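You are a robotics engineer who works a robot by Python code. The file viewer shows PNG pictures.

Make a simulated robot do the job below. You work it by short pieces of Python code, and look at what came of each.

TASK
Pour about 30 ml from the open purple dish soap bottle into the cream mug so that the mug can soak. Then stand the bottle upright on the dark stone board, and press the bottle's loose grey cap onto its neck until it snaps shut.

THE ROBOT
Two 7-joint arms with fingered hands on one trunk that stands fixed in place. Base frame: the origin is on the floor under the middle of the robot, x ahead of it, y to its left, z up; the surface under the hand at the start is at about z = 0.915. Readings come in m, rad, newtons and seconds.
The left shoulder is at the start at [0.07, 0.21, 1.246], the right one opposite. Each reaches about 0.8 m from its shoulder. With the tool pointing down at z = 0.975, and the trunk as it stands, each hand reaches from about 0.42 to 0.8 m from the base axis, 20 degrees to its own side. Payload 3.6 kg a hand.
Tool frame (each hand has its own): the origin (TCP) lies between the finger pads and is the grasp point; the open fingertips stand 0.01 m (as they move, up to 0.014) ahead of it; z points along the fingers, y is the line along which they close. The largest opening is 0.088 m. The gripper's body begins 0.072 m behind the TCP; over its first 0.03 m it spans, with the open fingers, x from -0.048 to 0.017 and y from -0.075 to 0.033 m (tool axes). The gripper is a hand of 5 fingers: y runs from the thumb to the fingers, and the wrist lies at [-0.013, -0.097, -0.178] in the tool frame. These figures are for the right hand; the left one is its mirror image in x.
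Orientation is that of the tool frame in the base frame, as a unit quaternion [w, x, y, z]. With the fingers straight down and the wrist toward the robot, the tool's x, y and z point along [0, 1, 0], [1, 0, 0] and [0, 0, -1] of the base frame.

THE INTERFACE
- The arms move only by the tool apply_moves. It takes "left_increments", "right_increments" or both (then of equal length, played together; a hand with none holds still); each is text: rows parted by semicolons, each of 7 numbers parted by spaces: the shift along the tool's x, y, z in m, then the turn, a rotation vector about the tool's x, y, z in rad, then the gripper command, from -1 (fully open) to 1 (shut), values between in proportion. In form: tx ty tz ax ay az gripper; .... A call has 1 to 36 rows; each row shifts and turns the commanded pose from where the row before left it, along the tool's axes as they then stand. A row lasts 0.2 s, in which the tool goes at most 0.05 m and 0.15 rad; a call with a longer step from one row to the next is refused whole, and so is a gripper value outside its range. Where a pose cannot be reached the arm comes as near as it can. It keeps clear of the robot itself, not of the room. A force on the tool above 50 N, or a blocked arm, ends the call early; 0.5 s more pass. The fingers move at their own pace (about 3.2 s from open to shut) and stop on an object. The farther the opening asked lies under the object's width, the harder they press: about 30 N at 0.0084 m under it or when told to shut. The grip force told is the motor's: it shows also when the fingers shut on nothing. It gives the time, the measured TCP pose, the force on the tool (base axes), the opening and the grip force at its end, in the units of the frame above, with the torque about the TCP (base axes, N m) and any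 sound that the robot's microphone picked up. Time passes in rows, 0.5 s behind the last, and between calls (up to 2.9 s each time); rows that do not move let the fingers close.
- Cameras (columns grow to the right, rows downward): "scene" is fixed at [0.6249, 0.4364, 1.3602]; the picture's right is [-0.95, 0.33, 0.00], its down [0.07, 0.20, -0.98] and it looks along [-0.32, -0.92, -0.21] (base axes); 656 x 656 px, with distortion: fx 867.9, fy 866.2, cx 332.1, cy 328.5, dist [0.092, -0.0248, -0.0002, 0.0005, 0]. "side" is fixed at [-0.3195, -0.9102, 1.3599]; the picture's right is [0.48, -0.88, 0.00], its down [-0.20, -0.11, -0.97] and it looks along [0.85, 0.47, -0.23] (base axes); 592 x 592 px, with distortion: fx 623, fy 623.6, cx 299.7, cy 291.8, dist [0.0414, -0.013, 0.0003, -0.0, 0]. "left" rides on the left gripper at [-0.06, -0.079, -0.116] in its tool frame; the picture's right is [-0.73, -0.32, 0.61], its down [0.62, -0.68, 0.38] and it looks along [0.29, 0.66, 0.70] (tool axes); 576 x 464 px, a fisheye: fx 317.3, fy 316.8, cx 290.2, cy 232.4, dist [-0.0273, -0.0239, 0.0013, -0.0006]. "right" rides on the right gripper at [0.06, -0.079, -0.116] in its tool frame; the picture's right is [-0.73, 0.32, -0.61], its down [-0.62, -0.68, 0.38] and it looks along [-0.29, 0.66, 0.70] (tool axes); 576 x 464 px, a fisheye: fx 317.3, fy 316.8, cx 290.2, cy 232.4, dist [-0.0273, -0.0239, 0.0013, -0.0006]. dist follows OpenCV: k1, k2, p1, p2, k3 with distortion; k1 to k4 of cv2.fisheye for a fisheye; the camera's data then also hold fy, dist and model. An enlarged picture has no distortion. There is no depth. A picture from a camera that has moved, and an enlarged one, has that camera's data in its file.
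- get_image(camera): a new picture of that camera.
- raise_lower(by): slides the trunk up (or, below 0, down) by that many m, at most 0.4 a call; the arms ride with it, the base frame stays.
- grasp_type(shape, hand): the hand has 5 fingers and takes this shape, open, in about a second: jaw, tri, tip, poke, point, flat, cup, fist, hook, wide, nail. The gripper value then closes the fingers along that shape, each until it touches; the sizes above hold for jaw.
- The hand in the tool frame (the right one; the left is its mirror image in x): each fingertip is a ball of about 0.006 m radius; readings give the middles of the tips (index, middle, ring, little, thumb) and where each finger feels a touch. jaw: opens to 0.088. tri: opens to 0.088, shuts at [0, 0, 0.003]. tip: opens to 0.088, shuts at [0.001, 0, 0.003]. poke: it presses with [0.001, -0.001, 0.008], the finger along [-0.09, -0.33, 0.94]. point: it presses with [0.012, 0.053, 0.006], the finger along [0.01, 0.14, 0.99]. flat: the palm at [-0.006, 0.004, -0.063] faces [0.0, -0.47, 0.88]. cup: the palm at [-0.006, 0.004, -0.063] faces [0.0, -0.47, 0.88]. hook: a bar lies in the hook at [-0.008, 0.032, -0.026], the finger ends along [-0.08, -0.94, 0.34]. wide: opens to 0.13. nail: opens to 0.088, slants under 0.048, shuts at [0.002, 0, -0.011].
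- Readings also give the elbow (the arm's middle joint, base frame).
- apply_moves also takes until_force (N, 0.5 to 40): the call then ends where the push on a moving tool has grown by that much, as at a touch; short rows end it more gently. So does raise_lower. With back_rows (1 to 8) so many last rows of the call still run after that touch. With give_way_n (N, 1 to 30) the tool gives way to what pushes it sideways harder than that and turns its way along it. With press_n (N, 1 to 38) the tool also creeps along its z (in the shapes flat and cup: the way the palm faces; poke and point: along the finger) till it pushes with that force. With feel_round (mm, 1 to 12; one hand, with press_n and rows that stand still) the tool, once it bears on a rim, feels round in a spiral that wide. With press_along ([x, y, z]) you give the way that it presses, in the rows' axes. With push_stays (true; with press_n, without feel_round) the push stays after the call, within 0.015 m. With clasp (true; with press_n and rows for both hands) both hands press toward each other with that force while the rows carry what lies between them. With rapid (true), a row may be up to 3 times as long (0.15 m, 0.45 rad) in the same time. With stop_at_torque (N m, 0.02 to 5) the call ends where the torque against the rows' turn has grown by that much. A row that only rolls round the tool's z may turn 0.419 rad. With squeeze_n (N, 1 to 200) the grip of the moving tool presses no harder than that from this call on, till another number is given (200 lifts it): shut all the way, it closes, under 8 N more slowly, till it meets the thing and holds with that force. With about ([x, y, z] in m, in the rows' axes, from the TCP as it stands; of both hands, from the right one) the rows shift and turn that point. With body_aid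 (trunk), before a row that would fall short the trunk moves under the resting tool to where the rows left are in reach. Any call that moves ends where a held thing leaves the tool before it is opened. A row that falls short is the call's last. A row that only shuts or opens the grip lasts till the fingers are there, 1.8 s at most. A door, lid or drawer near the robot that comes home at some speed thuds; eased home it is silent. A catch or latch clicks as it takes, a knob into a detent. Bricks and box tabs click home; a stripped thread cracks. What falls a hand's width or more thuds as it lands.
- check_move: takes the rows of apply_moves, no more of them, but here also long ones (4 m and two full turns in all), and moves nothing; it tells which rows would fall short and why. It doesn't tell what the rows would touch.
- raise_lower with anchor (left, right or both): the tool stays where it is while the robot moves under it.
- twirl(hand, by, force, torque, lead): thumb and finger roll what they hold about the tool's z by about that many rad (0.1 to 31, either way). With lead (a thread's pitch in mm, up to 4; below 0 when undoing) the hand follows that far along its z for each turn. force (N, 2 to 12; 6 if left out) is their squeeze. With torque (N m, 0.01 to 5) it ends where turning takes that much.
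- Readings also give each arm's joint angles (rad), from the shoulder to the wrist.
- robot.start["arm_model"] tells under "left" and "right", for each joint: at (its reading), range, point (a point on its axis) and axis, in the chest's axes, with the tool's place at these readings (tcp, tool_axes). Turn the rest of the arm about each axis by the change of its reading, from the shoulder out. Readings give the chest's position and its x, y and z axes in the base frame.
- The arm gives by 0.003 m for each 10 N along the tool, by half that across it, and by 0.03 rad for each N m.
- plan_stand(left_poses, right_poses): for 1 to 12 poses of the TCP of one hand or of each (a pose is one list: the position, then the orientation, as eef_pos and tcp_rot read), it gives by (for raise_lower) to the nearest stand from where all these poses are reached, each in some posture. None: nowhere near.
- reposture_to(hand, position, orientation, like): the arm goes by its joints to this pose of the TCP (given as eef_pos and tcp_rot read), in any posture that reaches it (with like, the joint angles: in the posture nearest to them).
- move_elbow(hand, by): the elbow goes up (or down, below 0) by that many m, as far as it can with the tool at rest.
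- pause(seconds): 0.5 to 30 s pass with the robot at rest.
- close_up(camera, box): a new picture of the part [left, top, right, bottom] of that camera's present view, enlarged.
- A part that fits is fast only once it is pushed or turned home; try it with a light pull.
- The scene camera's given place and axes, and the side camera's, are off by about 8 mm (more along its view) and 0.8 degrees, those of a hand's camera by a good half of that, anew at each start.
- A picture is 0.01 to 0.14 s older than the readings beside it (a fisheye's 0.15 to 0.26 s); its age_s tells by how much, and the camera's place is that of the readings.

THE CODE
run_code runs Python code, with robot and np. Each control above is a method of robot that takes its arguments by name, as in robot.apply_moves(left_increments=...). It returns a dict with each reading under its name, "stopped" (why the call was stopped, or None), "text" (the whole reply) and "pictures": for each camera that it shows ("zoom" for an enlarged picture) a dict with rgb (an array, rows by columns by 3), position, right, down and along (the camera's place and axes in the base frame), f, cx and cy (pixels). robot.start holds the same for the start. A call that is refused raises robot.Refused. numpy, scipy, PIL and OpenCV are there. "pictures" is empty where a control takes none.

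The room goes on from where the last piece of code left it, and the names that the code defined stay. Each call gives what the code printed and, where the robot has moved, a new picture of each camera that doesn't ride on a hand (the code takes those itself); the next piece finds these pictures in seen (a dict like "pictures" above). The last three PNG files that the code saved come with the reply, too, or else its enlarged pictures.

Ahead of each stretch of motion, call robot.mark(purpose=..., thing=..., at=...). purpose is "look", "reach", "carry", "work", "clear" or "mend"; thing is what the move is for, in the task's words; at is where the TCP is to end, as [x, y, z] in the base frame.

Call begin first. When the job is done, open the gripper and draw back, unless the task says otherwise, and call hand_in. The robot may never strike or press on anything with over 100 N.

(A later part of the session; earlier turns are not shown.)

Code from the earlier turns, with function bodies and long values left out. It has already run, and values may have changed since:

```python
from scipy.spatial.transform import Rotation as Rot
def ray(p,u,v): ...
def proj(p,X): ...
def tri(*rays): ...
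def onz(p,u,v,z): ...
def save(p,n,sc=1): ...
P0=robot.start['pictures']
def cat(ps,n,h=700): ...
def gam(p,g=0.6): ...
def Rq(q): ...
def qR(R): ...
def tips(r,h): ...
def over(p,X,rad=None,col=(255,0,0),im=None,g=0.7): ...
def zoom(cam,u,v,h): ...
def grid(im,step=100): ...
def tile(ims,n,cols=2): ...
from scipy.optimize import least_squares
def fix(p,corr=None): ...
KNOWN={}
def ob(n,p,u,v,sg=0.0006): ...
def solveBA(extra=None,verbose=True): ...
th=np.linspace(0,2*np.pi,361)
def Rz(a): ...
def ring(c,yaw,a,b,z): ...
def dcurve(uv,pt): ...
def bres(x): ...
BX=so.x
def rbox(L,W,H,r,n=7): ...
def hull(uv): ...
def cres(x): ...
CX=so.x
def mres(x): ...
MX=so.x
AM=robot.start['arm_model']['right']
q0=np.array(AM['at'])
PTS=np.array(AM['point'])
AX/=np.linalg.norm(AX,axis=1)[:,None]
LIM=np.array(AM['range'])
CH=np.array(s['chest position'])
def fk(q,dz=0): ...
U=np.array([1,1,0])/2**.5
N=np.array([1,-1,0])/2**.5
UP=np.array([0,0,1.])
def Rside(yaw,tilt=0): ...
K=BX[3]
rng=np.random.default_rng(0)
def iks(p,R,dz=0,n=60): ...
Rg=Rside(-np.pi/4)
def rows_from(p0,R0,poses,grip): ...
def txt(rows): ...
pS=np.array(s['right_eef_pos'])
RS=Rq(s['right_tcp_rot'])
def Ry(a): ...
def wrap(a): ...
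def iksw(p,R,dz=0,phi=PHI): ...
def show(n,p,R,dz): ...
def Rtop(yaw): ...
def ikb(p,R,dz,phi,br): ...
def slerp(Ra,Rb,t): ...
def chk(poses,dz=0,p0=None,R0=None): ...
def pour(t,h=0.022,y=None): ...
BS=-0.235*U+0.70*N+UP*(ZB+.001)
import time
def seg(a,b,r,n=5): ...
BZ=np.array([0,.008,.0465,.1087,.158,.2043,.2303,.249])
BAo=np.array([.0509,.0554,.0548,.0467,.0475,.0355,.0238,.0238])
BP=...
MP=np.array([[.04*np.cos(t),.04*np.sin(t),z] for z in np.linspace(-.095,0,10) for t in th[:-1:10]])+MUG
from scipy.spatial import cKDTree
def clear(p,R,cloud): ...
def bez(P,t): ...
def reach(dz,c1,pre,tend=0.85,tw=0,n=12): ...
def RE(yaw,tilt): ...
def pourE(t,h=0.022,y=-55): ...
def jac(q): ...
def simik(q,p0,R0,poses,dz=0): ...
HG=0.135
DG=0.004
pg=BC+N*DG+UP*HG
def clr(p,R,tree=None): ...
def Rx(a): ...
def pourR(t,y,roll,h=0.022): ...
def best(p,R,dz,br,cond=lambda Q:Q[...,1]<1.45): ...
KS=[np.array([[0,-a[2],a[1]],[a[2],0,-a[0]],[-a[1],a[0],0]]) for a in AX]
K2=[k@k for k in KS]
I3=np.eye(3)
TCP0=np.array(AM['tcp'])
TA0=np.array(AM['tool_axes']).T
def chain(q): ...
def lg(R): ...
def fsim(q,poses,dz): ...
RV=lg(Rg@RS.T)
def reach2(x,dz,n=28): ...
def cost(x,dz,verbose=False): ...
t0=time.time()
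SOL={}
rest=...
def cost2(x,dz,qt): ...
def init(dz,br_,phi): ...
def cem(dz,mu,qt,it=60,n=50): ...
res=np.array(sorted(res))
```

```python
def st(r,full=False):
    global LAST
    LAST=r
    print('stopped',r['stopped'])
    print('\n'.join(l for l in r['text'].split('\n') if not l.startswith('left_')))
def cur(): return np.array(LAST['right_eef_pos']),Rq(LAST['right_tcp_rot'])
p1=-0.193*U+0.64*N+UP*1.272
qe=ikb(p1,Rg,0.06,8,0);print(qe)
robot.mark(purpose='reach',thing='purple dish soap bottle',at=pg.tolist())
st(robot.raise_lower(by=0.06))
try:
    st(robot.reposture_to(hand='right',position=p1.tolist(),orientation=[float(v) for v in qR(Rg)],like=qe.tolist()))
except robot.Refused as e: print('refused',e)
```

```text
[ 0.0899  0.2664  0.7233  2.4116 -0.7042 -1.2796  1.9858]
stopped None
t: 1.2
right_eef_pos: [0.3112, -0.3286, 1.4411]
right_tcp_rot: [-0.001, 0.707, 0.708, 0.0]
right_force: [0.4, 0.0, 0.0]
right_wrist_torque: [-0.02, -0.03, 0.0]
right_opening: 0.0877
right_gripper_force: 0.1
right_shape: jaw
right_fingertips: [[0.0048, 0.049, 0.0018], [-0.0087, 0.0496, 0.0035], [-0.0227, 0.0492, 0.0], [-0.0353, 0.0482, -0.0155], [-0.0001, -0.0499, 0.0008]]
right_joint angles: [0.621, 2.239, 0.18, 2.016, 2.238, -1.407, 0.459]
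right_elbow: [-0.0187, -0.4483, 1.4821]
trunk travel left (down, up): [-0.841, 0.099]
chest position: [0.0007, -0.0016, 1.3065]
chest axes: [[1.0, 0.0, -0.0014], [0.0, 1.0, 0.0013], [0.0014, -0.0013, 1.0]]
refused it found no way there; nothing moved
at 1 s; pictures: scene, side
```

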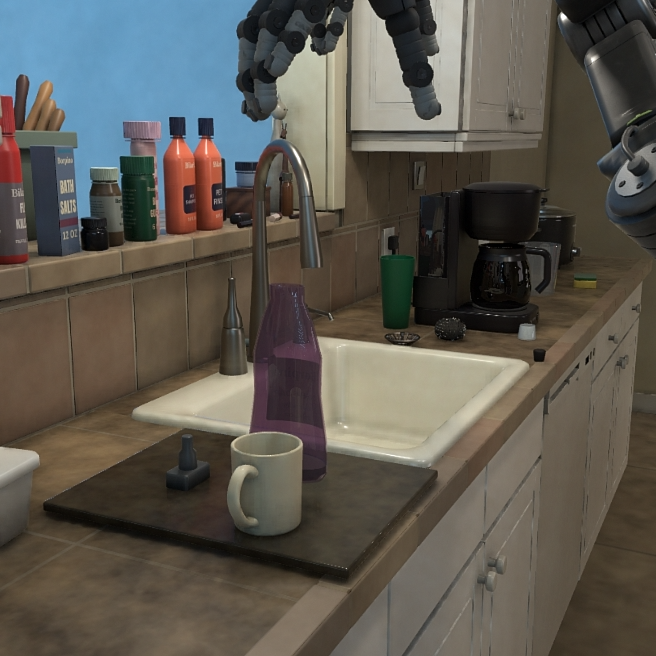

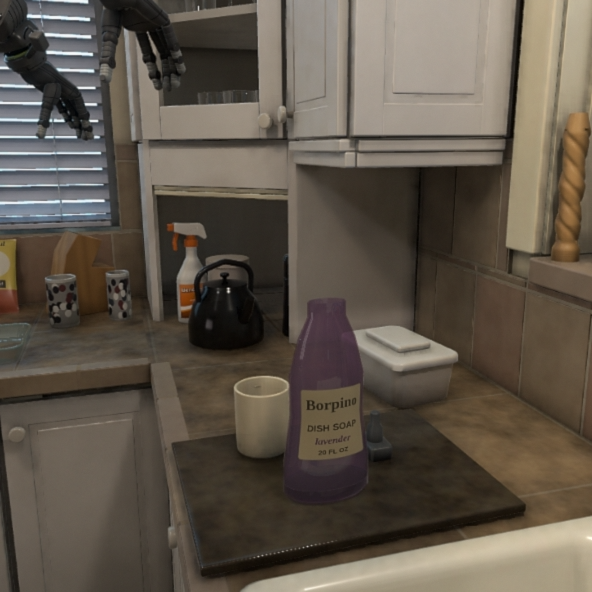

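```python
DZ=0.06
def chk2(poses):
    return robot.check_move(right_increments=txt(rows_from(*cur(),poses,-1)))['text'].split('\n')[0]
def plen(pa): return np.linalg.norm(np.diff([cur()[0]]+[p for p,R in pa],axis=0),axis=1).sum()
x=SOL[0.05].copy();CAND=[]
for dx,dzz,dy in[(0,0,0),(0,-.1,0),(0,-.2,0),(-.06,-.1,0),(-.06,-.2,.06),(0,-.2,.1),(-.03,-.3,.1),(-.1,-.2,.1),(-.06,-.1,.15)]:
    y=x.copy();y[0]+=dx;y[3]+=dx;y[5]+=dzz;y[2]-=dzz*0.2;y[1]-=dy;y[4]+=dy*.5
    pa=reach2(y,DZ);Q,er,el=fsim(q0,pa,DZ);CAND.append(y)
    print(dx,dzz,dy,'L %.2f clr %.3f'%(plen(pa),min(clr(*a) for a in pa)),Q[-1].round(2),Q[:,3].max().round(2),Q[2:,5].min().round(2),chk2(pa+rest)[:150])
```

```text
0 0 0 L 0.81 clr 0.020 [-0.1  -0.2   0.82  2.22 -1.04 -0.7   2.41] 2.36 -1.19 every row is in reach
0 -0.1 0 L 0.77 clr 0.020 [ 0.08 -0.33  0.98  2.22 -0.97 -0.51  2.21] 2.35 -1.11 every row is in reach
0 -0.2 0 L 0.75 clr 0.020 [ 0.21 -0.4   1.11  2.22 -0.85 -0.39  2.  ] 2.34 -1.12 right hand would fall short: row 19, 20, 21, 22, 23, 24, 25, 26, 27, 28, 29, 30, 31, 34 (row 19: joint 5 at its end (1 is at the shoulder); short by 0
-0.06 -0.1 0 L 0.72 clr 0.020 [ 0.85  1.63 -1.73  2.22  3.01  2.07  0.81] 2.37 -1.15 right hand would fall short: row 19, 20, 21, 22, 23, 24, 25, 26, 27, 28, 29, 30, 31, 34 (row 19: joint 2, 5 at its end (1 is at the shoulder); short b
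-0.06 -0.2 0.06 L 0.67 clr 0.020 [ 1.31  1.64 -2.16  2.22  2.98  2.06  0.77] 2.36 -1.2 right hand would fall short: row 19, 20, 21, 22, 23, 24, 25, 26, 27, 28, 29, 30, 31 (row 19: joint 5 at its end (1 is at the shoulder); short by 0.008
0 -0.2 0.1 L 0.71 clr 0.020 [ 0.18 -0.39  1.08  2.22 -0.88 -0.42  2.05] 2.35 -1.17 every row is in reach
-0.03 -0.3 0.1 L 0.66 clr 0.020 [ 2.22  1.96 -2.87  2.22  2.66  1.94  0.39] 2.35 -1.2 right hand would fall short: row 20, 21, 26, 27, 28, 29, 30, 31 (row 20: joint 5 at its end (1 is at the shoulder); short by 0.009 m and 0.07 rad; ano
-0.1 -0.2 0.1 L 0.62 clr 0.020 [ 1.34  1.65 -2.19  2.22  2.97  2.06  0.76] 2.38 -1.27 right hand would fall short: row 19, 20, 21, 22, 23, 24, 25, 26, 27, 28, 29, 30, 31 (row 19: joint 5 at its end (1 is at the shoulder); short by 0.004
-0.06 -0.1 0.15 L 0.67 clr 0.020 [ 0.97  1.63 -1.84  2.22  3.    2.07  0.8 ] 2.38 -1.26 right hand would fall short: row 19, 20, 21, 22, 23, 24, 25, 26, 27, 28, 29, 30, 31 (row 19: joint 2, 5 at its end (1 is at the shoulder); short by 0.
at 1 s; pictures: scene, side
```

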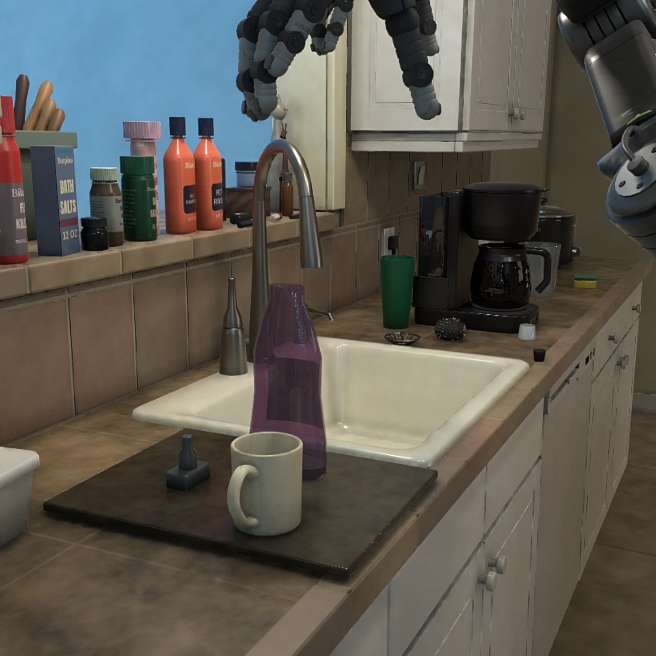

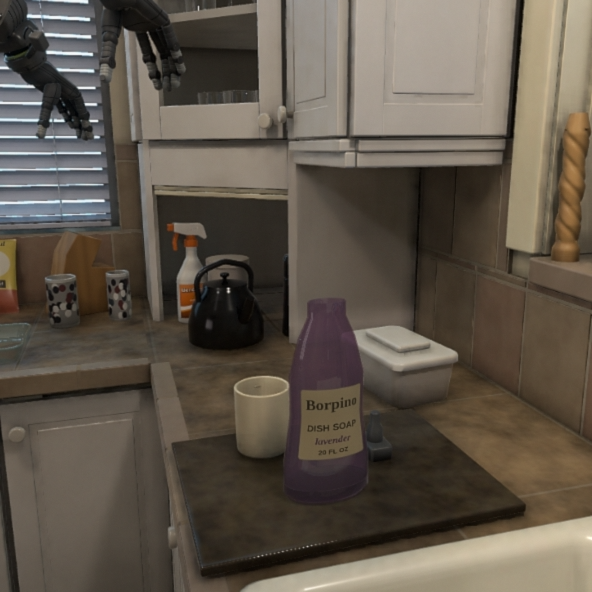

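```python
def resample(poses,v=0.035,w=0.13,ease=(True,True),start=None):
    ps=[start or cur()]+list(poses)
    c=np.r_[0,np.cumsum([max(np.linalg.norm(b[0]-a[0])/v,np.linalg.norm(lg(a[1].T@b[1]))/w,1e-6) for a,b in zip(ps[:-1],ps[1:])])]
    n=1
    while True:
        k=np.arange(n);sp=np.minimum(1,np.minimum((k+1)/2.5 if ease[0] else 1,(n-k)/2.5 if ease[1] else 1))*np.ones(n)
        if sp.sum()>=c[-1]: break
        n+=1
    out=[]
    for x in np.cumsum(sp)/sp.sum()*c[-1]:
        i=min(np.searchsorted(c,x-1e-9)-1,len(ps)-2);t=(x-c[i])/(c[i+1]-c[i])
        out.append((ps[i][0]+(ps[i+1][0]-ps[i][0])*t,slerp(ps[i][1],ps[i+1][1],t)))
    return out
def go(poses,grip,start=None,**kw):
    r=robot.apply_moves(right_increments=txt(rows_from(*(start or cur()),poses,grip)),**kw);st(r)
    p,R=cur();print('err',p-poses[-1][0],np.degrees(lg(R@poses[-1][1].T)));return r
y=SOL[0.05].copy();y[5]-=.07;y[2]+=.014;y[1]-=.1;y[4]+=.05
pa=reach2(y,DZ,n=60);k=next(i for i,(p,R) in enumerate(pa) if p[2]<1.29)
first=resample(pa[:k+1]);print(len(first),plen(pa),first[-1][0],np.degrees(lg(first[-1][1]@Rg.T)))
c=chk2(first+pa[k+4::4]+[(pg,Rg)]) if len(first)+len(pa[k+4::4])<36 else chk2(first);print(c)
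c2=chk2(reach2(y,DZ)+rest);print(c2)
if c.startswith('every') and c2.startswith('every'):
    robot.mark(purpose='reach',thing='purple dish soap bottle',at=pg.tolist())
    r1=go(first,-1);print(r1['pictures'].keys())
    h1=robot.get_image(camera='right')['pictures']['right'];h1['cam']='right';save(h1,'a.png',2)
```

```text
27 0.7455041345376744 [ 0.3511 -0.5978  1.2797] [-1.3881 -1.9802 13.3117]
every row is in reach
every row is in reach
stopped None
t: 7.9
right_eef_pos: [0.3501, -0.5965, 1.2803]
right_tcp_rot: [0.195, 0.665, -0.191, 0.695]
right_force: [0.2, 0.3, 0.0]
right_wrist_torque: [0.01, -0.04, -0.02]
right_opening: 0.0878
right_gripper_force: 0.1
right_shape: jaw
right_fingertips: [[0.0048, 0.049, 0.0018], [-0.0087, 0.0496, 0.0035], [-0.0227, 0.0492, 0.0], [-0.0353, 0.0482, -0.0155], [-0.0001, -0.0499, 0.0008]]
right_joint angles: [0.129, 0.26, 0.826, 2.372, -0.391, -1.107, 1.857]
right_elbow: [0.1296, -0.3058, 1.02]
right joints allow a turn about the tool's z of: [0.524, -5.236]
trunk travel left (down, up): [-0.841, 0.099]
chest position: [0.0029, -0.001, 1.3072]
chest axes: [[1.0, 0.0, -0.0019], [0.0, 1.0, 0.0011], [0.0019, -0.0011, 1.0]]
err [-0.001   0.0013  0.0006] [ 0.171  -0.1275  0.0004]
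dict_keys([])
at 8 s; pictures: scene, side, a.png
```

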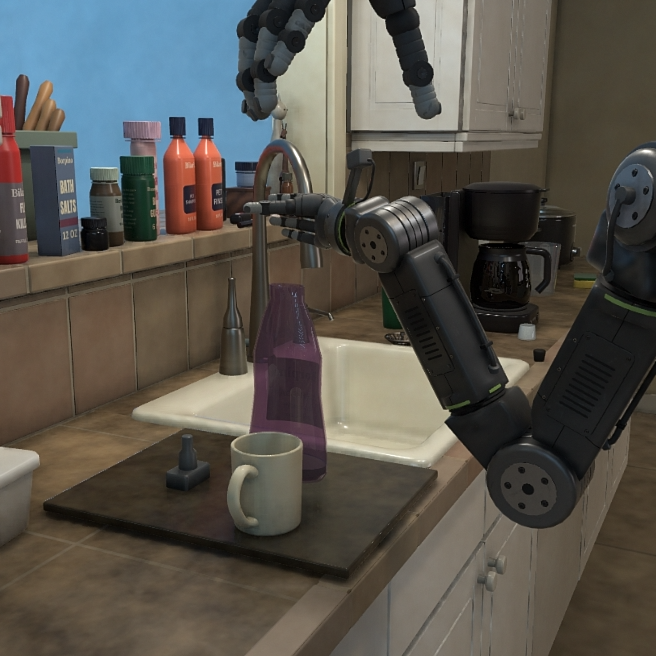

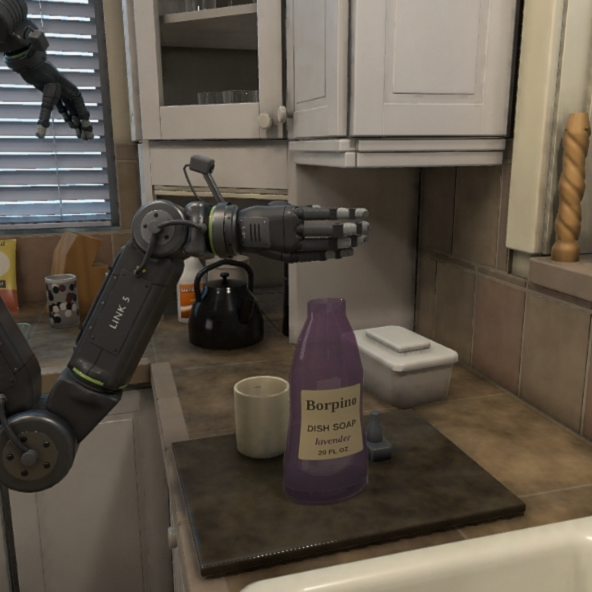

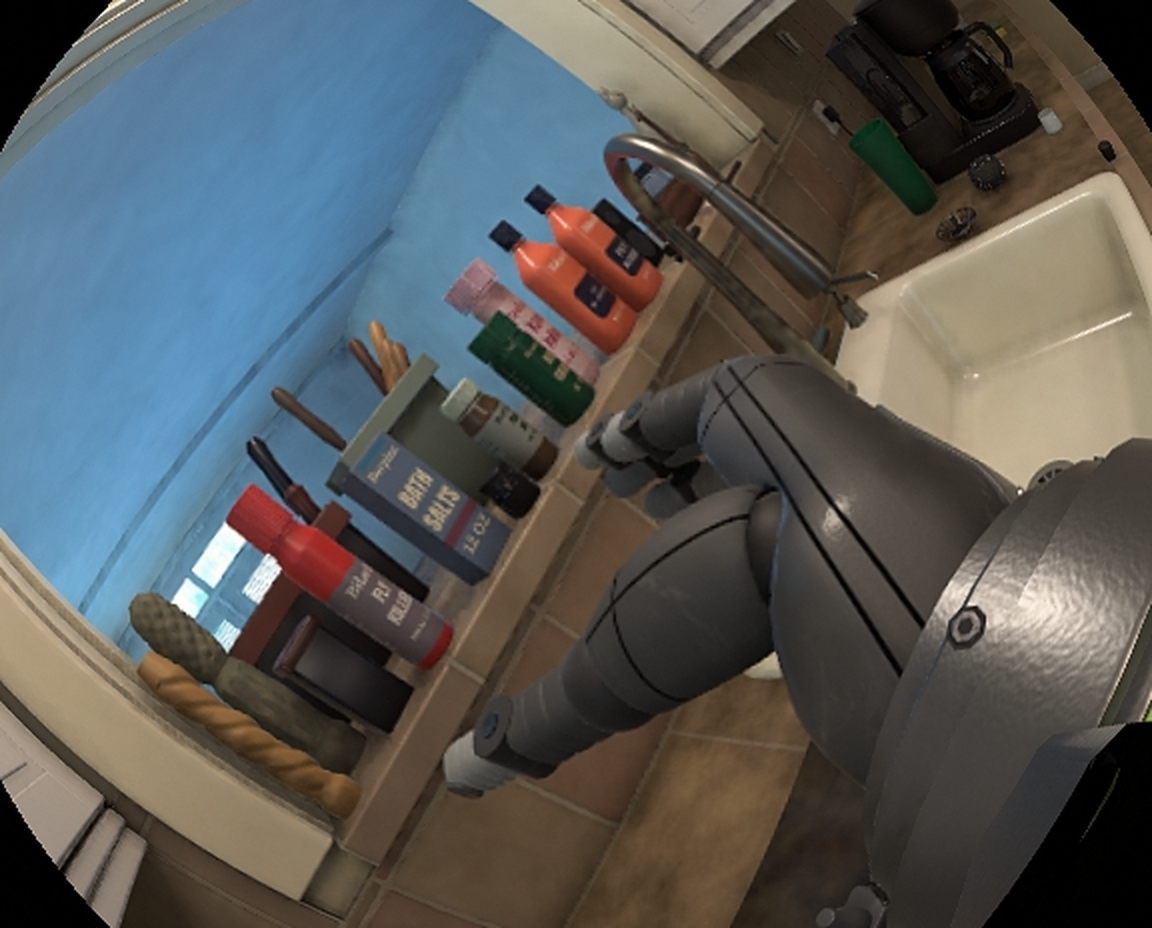

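```python
T1=tips(LAST,'right')
def zat(cam,X,h):
    p=dict(P0[cam]) if cam in('scene','side') else robot.get_image(camera=cam)['pictures'][cam]
    p['cam']=cam;u,v=proj(fix(p),X)[0];return zoom(cam,u,v,h)
f1=zat('scene',T1.mean(0),55);f2=zat('side',T1.mean(0),50)
e1=zoom('right',265,112,48);e2=zoom('scene',178,150,55);e3=zoom('right',510,85,48);e4=zoom('scene',520,340,55);e5=zoom('right',205,250,48);e6=zoom('scene',60,195,55)
tile([grid(over(fix(p),T1,0.006),50) for p in(f1,f2)],'a.png')
tile([grid(gam(p,.8),50) for p in(e1,e3,e5,e2,e4,e6)],'b.png',3)
```

```text
at 8 s; pictures: a.png, b.png
```

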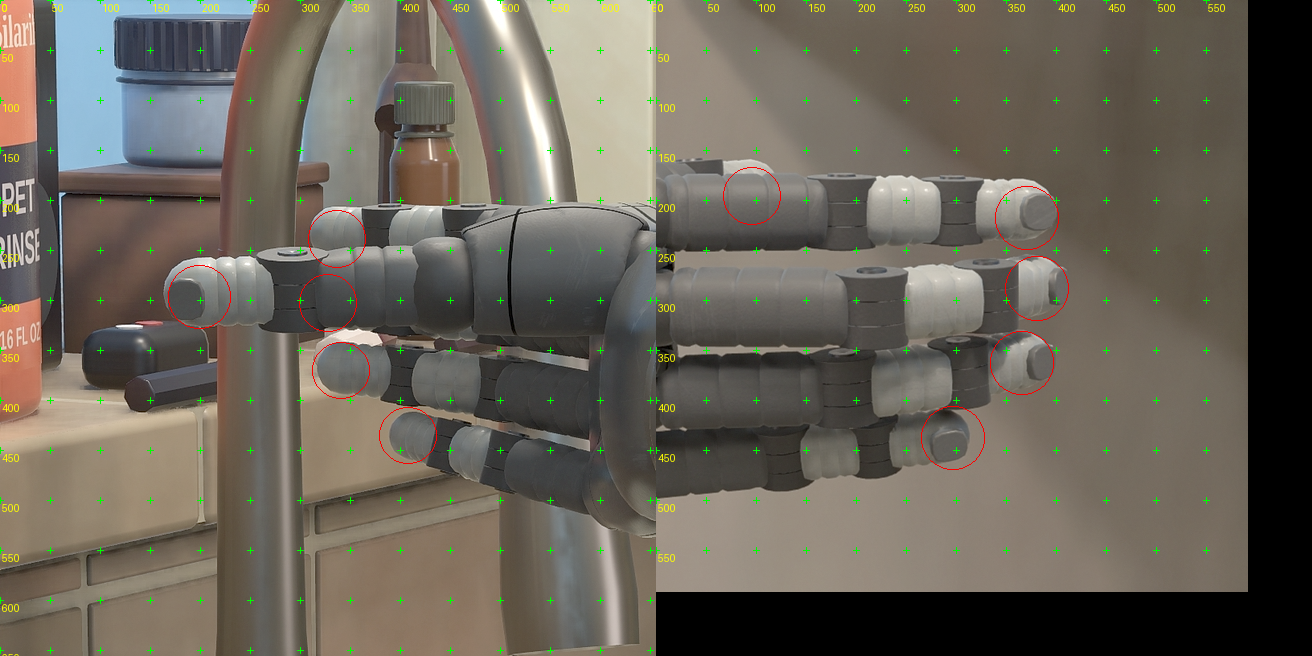

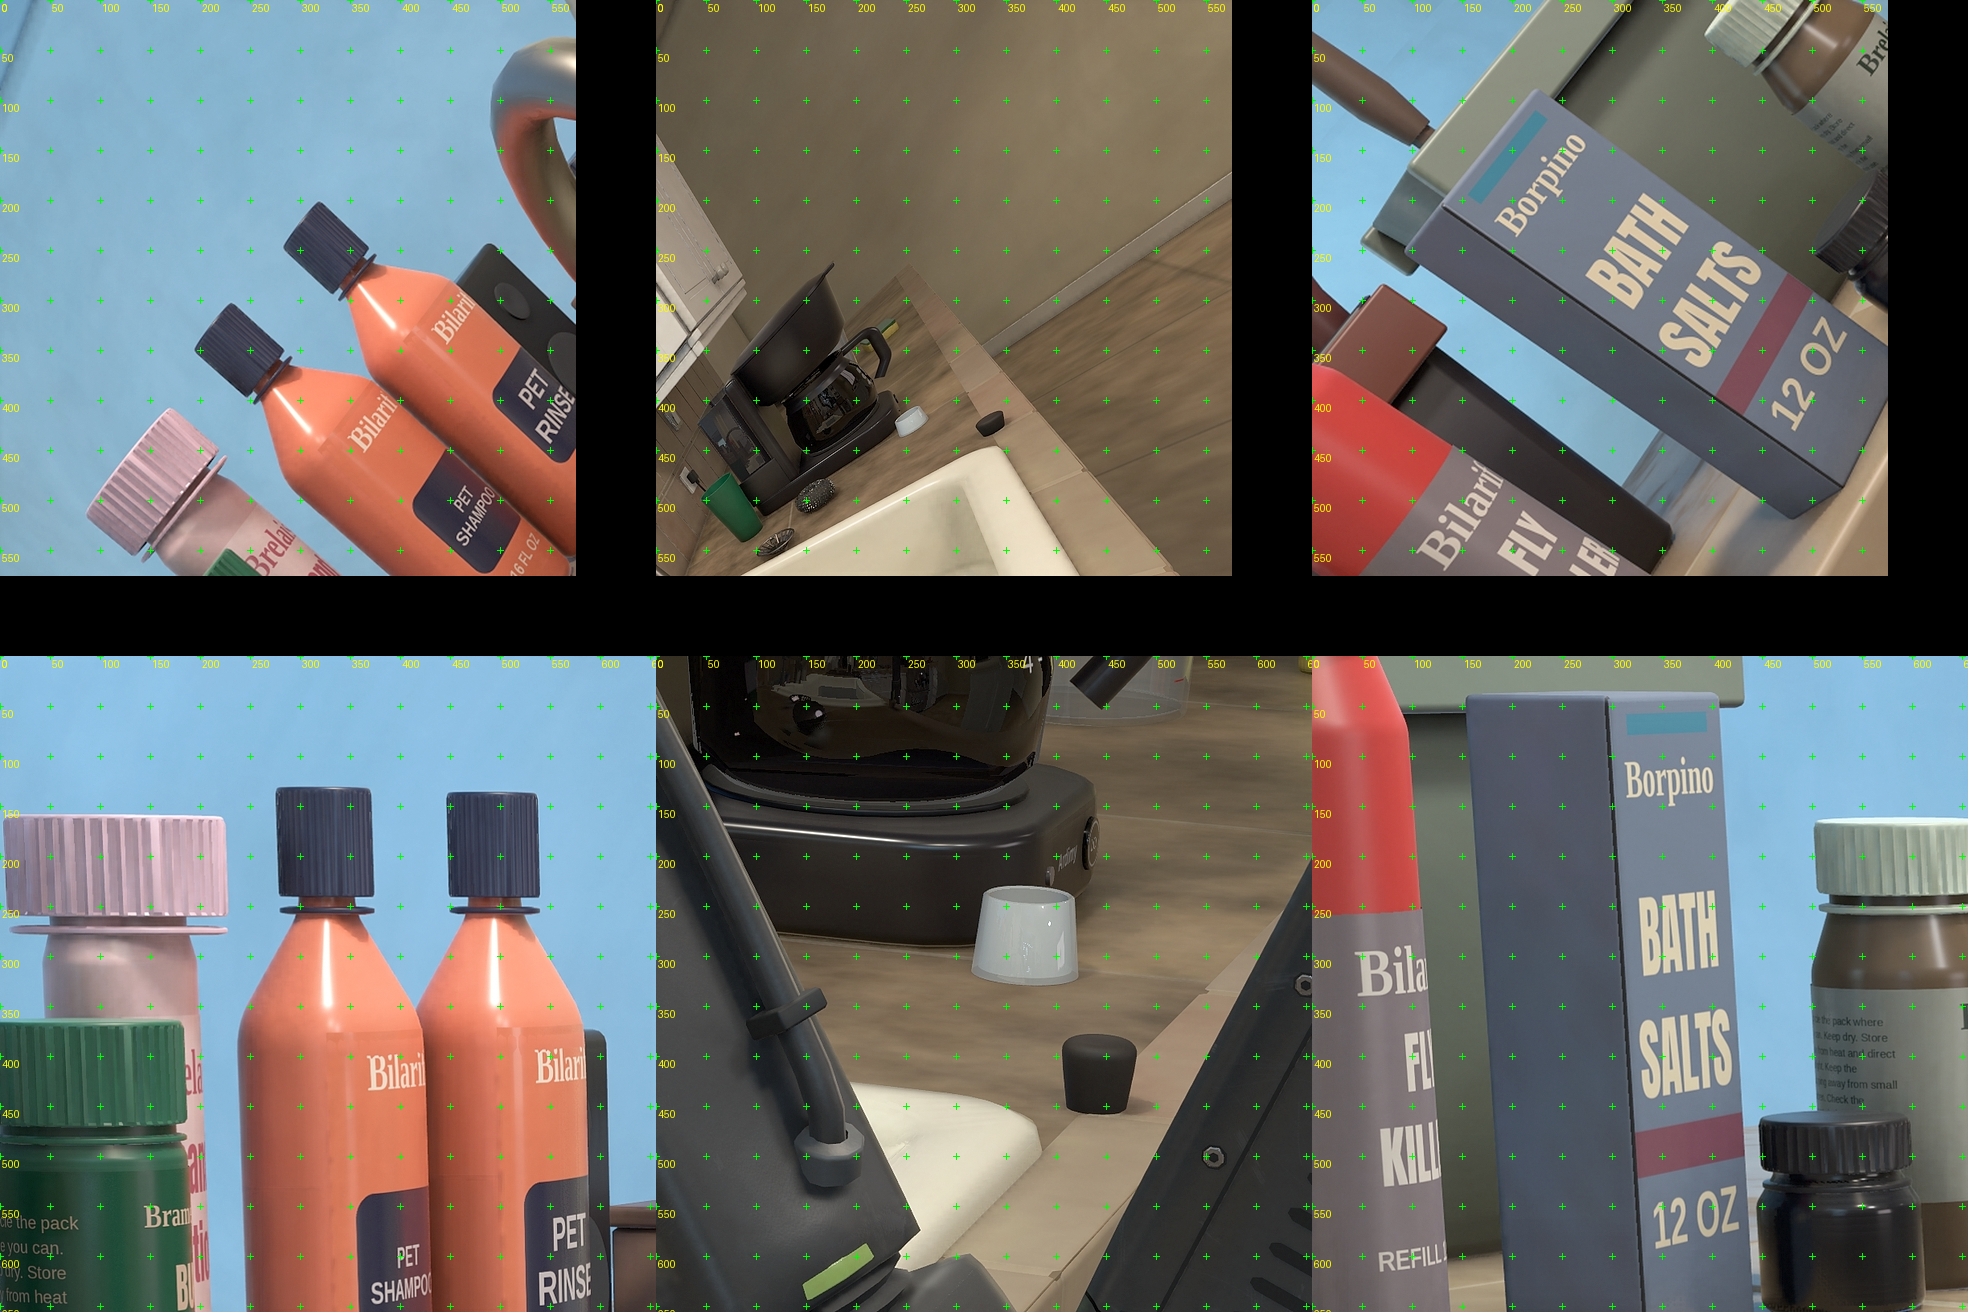

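```python
for i,n in enumerate(['Ri','Rm','Rr','Rl','Rt']): KNOWN[n+'1']=T1[i]
for n,u,v in [('Rt',197,291),('Ri',338,234),('Rr',343,369),('Rl',412,436)]: ob(n+'1',f1,u,v,0.001)
for n,u,v in [('Ri',372,210),('Rm',382,287),('Rr',366,362),('Rl',292,441)]: ob(n+'1',f2,u,v,0.0012)
ob('o1',e1,239,350);ob('o1',e2,325,186);ob('o2',e1,326,247);ob('o2',e2,493,189);ob('o3',e1,153,481);ob('o3',e2,115,210)
ob('w1',e3,255,421,0.001);ob('w1',e4,371,279);ob('w2',e3,334,423,0.001);ob('w2',e4,443,417)
ob('s1',e5,157,193);ob('s1',e6,315,58);ob('s2',e5,235,119);ob('s2',e6,395,77);ob('s3',e5,405,396);ob('s3',e6,324,476);ob('s4',e5,503,291);ob('s4',e6,432,500)
PT=solveBA()
ZB=np.mean([PT['B%d'%i][2] for i in(1,2,3,4)])
BX=least_squares(bres,BX,x_scale=np.r_[.01,.01,1,1,[.01]*20],loss='soft_l1').x;print(ZB,BX,np.degrees(BX[2]))
CX=least_squares(cres,CX,x_scale=[.01,.01,1]+[.01]*7,loss='soft_l1').x;print(CX)
MX=least_squares(mres,MX,x_scale=.01).x;print(MX)
BC=np.r_[BX[:2],ZB+BX[11]];MUG=MX[:3].copy();CAP=np.r_[CX[:2],CX[7]]
pg=BC+N*DG+UP*HG
B0=BP@Rz(-np.pi/4).T+BC;TREE=cKDTree(np.vstack([B0,MP]))
p,R=cur()
dn=[(bez([p,pg-N*.025+UP*.13,pg-N*.055+UP*.005,pg],t),slerp(R,Rg,min(1,t*2.2))) for t in np.linspace(0,1,31)[1:]]
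dn=resample(dn,v=0.018);print(len(dn),np.round([clr(*a) for a in dn],3))
print(chk2(dn+rest[1:]))
```

```text
cost 20.056110993684854
scene [-0.0016 -0.0051  0.0105 -0.01    0.0078 -0.0039]
side [ 0.0012 -0.0001 -0.0014  0.0018  0.0018  0.0061]
left [-0.0026 -0.0028 -0.0016  0.0073 -0.0048 -0.0079]
right [ 0.0032 -0.0027 -0.0092 -0.0018  0.0074 -0.0011]
B1 [ 0.6193 -0.6079  0.9325] [0.0012 0.001  0.0011]
B2 [ 0.3357 -0.3346  0.9323] [0.0009 0.0009 0.0012]
B3 [ 0.131  -0.5459  0.9325] [0.001  0.001  0.0012]
B4 [ 0.414  -0.8207  0.9325] [0.001  0.0012 0.0012]
C1 [ 0.6442 -0.0663  0.9154] [0.0023 0.0016 0.002 ]
C2 [ 0.6433 -0.0072  0.9167] [0.0025 0.0019 0.002 ]
G1 [ 0.5892 -0.5171  0.9164] [0.0012 0.001  0.0014]
G2 [ 0.8039 -0.3001  0.9165] [0.0023 0.001  0.0014]
K1 [ 0.7747 -0.1892  1.0405] [0.0025 0.001  0.0014]
K2 [ 0.872  -0.2295  0.9178] [0.0029 0.0011 0.0019]
N1 [ 0.3395 -0.3194  0.9168] [0.0009 0.0009 0.0012]
N2 [ 0.1988 -0.4596  0.917 ] [0.001  0.001  0.0012]
N3 [ 0.4796 -0.1789  0.917 ] [0.0014 0.0012 0.0013]
btop [ 0.3206 -0.5961  1.1821] [0.0008 0.0007 0.0006]
captop [ 0.4474 -0.6104  0.9942] [0.001  0.0009 0.001 ]
mtop [ 0.3841 -0.4627  1.0273] [0.001  0.0009 0.0009]
o1 [ 0.3361 -1.2581  1.377 ] [0.0012 0.0083 0.0011]
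o2 [ 0.2723 -1.3098  1.3771] [0.0016 0.0107 0.0012]
o3 [ 0.4064 -1.2214  1.3693] [0.001  0.0066 0.001 ]
s1 [ 0.5633 -0.9817  1.3378] [0.0011 0.0032 0.0008]
s2 [ 0.542  -1.0173  1.333 ] [0.0011 0.0036 0.0008]
s3 [ 0.5676 -0.9742  1.2329] [0.0012 0.0031 0.0007]
s4 [ 0.5383 -1.0265  1.2211] [0.0011 0.0035 0.0007]
w1 [-0.4332 -1.2382  0.9309] [0.0069 0.0086 0.0037]
w2 [-0.3516 -1.0587  0.9274] [0.005  0.0056 0.0029]
  res Ri1 side [-0.3331  1.612 ]
[-0.2727  0.0394 -0.0548  0.2822  0.7204 -0.0727 -0.1194  0.3593 -0.3039 -0.2545]
0.9324544163310362 [ 0.321  -0.5962 -0.787   0.5531  0.2499  0.2313  0.2053  0.1593  0.1097  0.0475  0.0092  0.001   0.0206  0.0043  0.0239  0.0237  0.0354  0.0474  0.0467
  0.0547  0.0554  0.0507  0.0539  0.0508] -45.093982238393764
[ 0.4474 -0.6103  0.7965  0.0529  0.0328  0.0202  0.0031  0.9331  0.0122  0.0615]
[ 0.3846 -0.4626  1.0274  0.0353]
15 [0.046 0.039 0.028 0.022 0.021 0.022 0.022 0.021 0.021 0.019 0.018 0.017 0.015 0.009 0.005]
every row is in reach
at 8 s; pictures: scene, side
```

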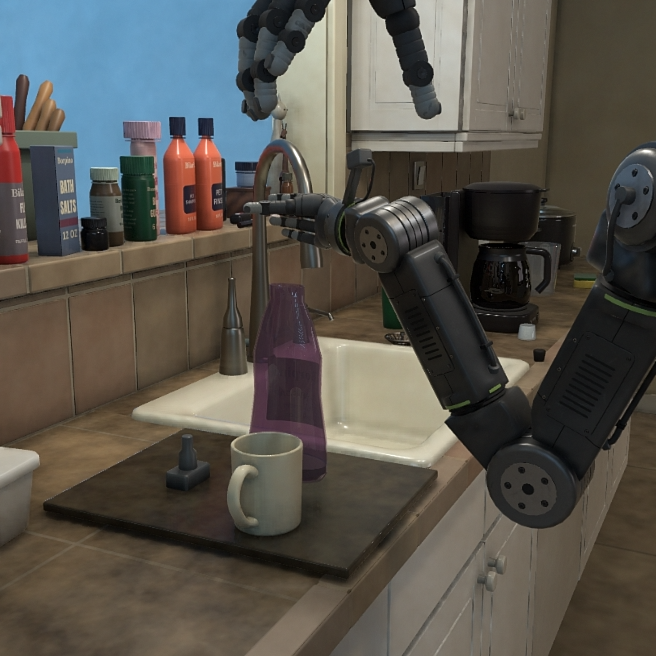

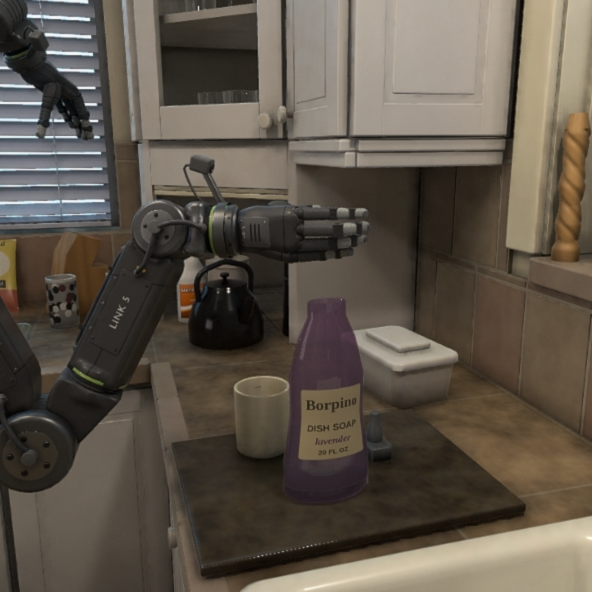

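```python
DG=0.001;pg=BC+N*DG+UP*HG
p,R=cur()
dn=resample([(bez([p,pg-N*.022+UP*.13,pg-N*.045+UP*.005,pg],t),slerp(R,Rg,min(1,t*2.2))) for t in np.linspace(0,1,31)[1:]],v=0.018)
robot.mark(purpose='reach',thing='purple dish soap bottle',at=pg.tolist())
r2=go(dn,-1)
h2=robot.get_image(camera='right')['pictures']['right'];h2['cam']='right'
def rings(pb,Rb,zs_=BZ,step=8): return np.vstack([np.c_[np.interp(z,BZ,BAo)*np.cos(th),np.interp(z,BZ,BAo)*K*np.sin(th),0*th+z][::step] for z in zs_])@Rb.T+pb
save(over(fix(h2),rings(BC,Rz(BX[2]))),'a.png',2)
tile([over(fix(zat(c,pg,110)),rings(BC,Rz(BX[2]))) for c in('scene','side')],'b.png')
```

```text
stopped None
t: 11.3
right_eef_pos: [0.3215, -0.5971, 1.0693]
right_tcp_rot: [0.272, 0.654, -0.268, 0.653]
right_force: [0.4, -1.0, -0.5]
right_wrist_torque: [-0.01, -0.01, 0.03]
right_opening: 0.0878
right_gripper_force: 0.1
right_shape: jaw
right_fingertips: [[0.0048, 0.049, 0.0018], [-0.0087, 0.0496, 0.0035], [-0.0227, 0.0492, 0.0], [-0.0353, 0.0482, -0.0155], [-0.0001, -0.0499, 0.0008]]
right_joint angles: [-0.276, 0.115, 0.588, 2.018, -1.133, -0.97, 2.817]
right_elbow: [0.0113, -0.2614, 1.0067]
right joints allow a turn about the tool's z of: [1.745, -3.316]
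trunk travel left (down, up): [-0.841, 0.099]
chest position: [0.0027, -0.0009, 1.3069]
chest axes: [[1.0, 0.0, -0.0017], [0.0, 1.0, 0.0011], [0.0017, -0.0011, 1.0]]
err [-0.0002 -0.0002  0.0008] [-0.2684  0.1989  0.1031]
at 11 s; pictures: scene, side, a.png, b.png
```

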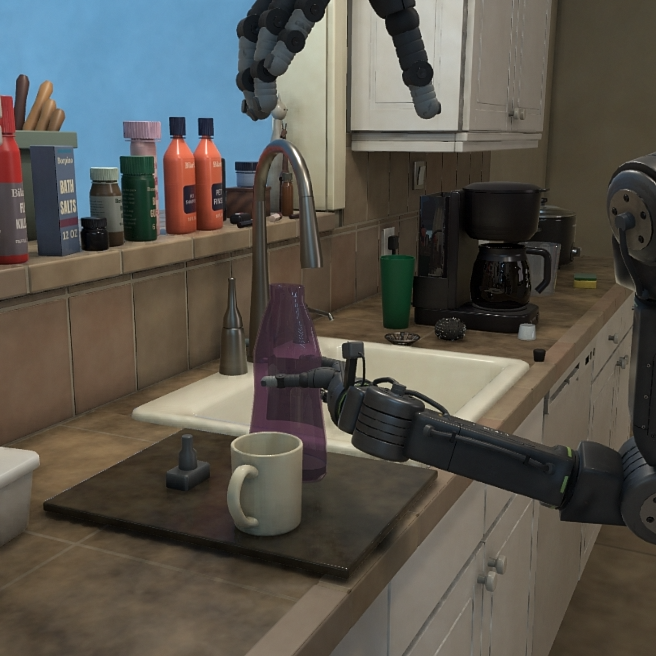

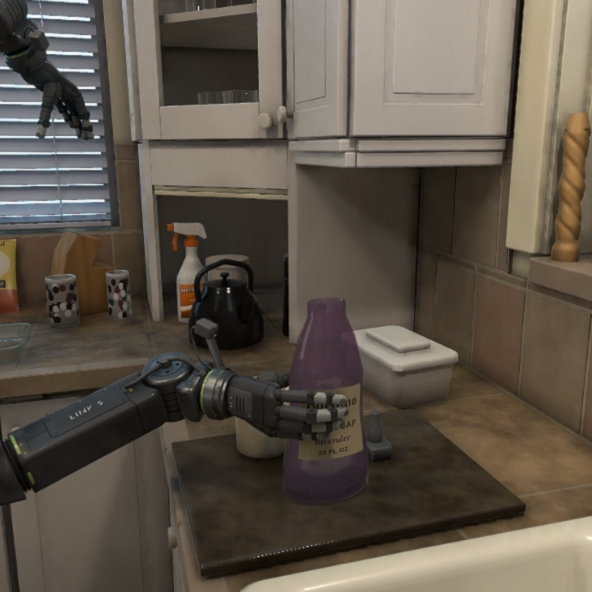

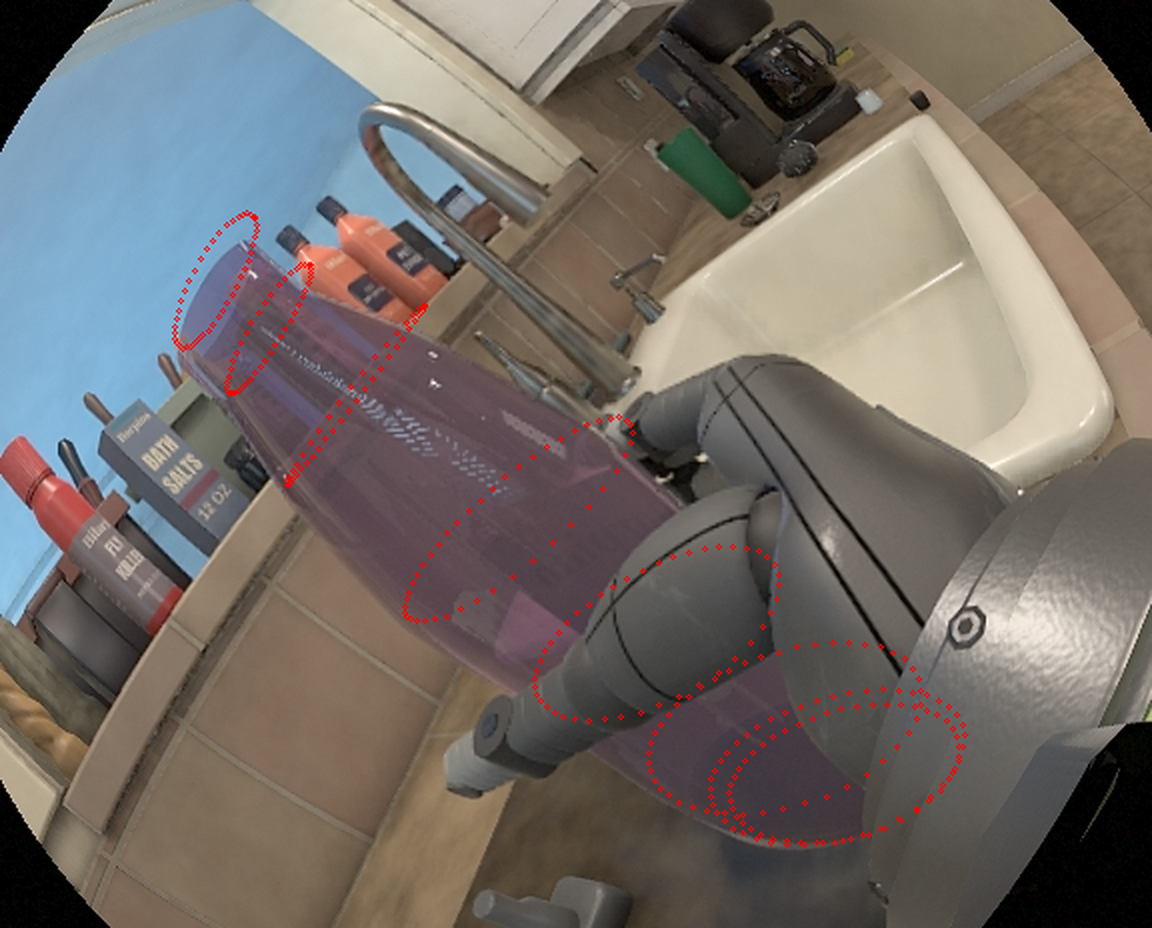

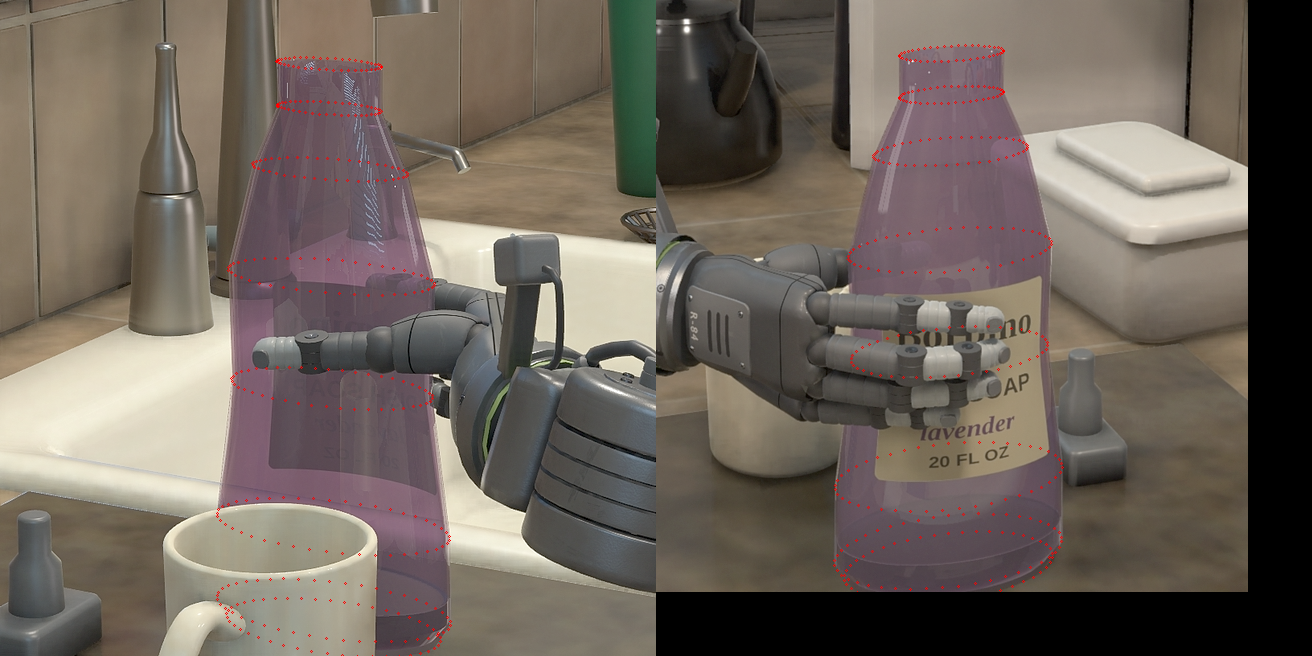

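```python
g1=zoom('right',125,160,48);g2=zoom('right',275,425,39);g3=zoom('right',160,125,48)
tile([grid(gam(p,.8),50) for p in(g1,g2,g3)],'a.png',3)
robot.mark(purpose='reach',thing='purple dish soap bottle',at=pg.tolist())
r3=robot.apply_moves(right_increments='0 0 0 0 0 0 1; 0 0 0 0 0 0 1; 0 0 0 0 0 0 1',squeeze_n=24);st(r3)
tile([over(fix(zat(c,pg,115)),rings(BC,Rz(BX[2]))) for c in('scene','side')],'b.png')
```

```text
stopped None
t: 13.6
right_eef_pos: [0.3214, -0.5971, 1.0693]
right_tcp_rot: [0.272, 0.655, -0.267, 0.653]
right_force: [1.0, 0.6, 0.1]
right_mean force: [-0.18, -0.16, 0.03]
right_wrist_torque: [-0.06, 0.01, -0.01]
right_opening: 0.0405
right_gripper_force: 24.0
right_shape: jaw
right_fingertips: [[0.0049, 0.0294, 0.0031], [-0.0089, 0.0281, 0.0033], [-0.022, 0.0295, -0.0003], [-0.0363, 0.0283, -0.0103], [0.0009, -0.0295, 0.0031]]
right_touch: [[0.0044, 0.0259, 0.0032], [-0.0093, 0.0246, 0.0036], [-0.0232, 0.025, 0.0001], [-0.0359, 0.0243, -0.0105], [0.001, -0.0252, 0.0031]]
right_joint angles: [-0.276, 0.115, 0.588, 2.018, -1.133, -0.97, 2.815]
right_elbow: [0.0125, -0.2605, 1.0078]
right joints allow a turn about the tool's z of: [1.745, -3.316]
trunk travel left (down, up): [-0.841, 0.099]
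chest position: [0.0025, -0.0009, 1.3069]
chest axes: [[1.0, 0.0, -0.0015], [0.0, 1.0, 0.0011], [0.0015, -0.0011, 1.0]]
at 14 s; pictures: scene, side, a.png, b.png
```

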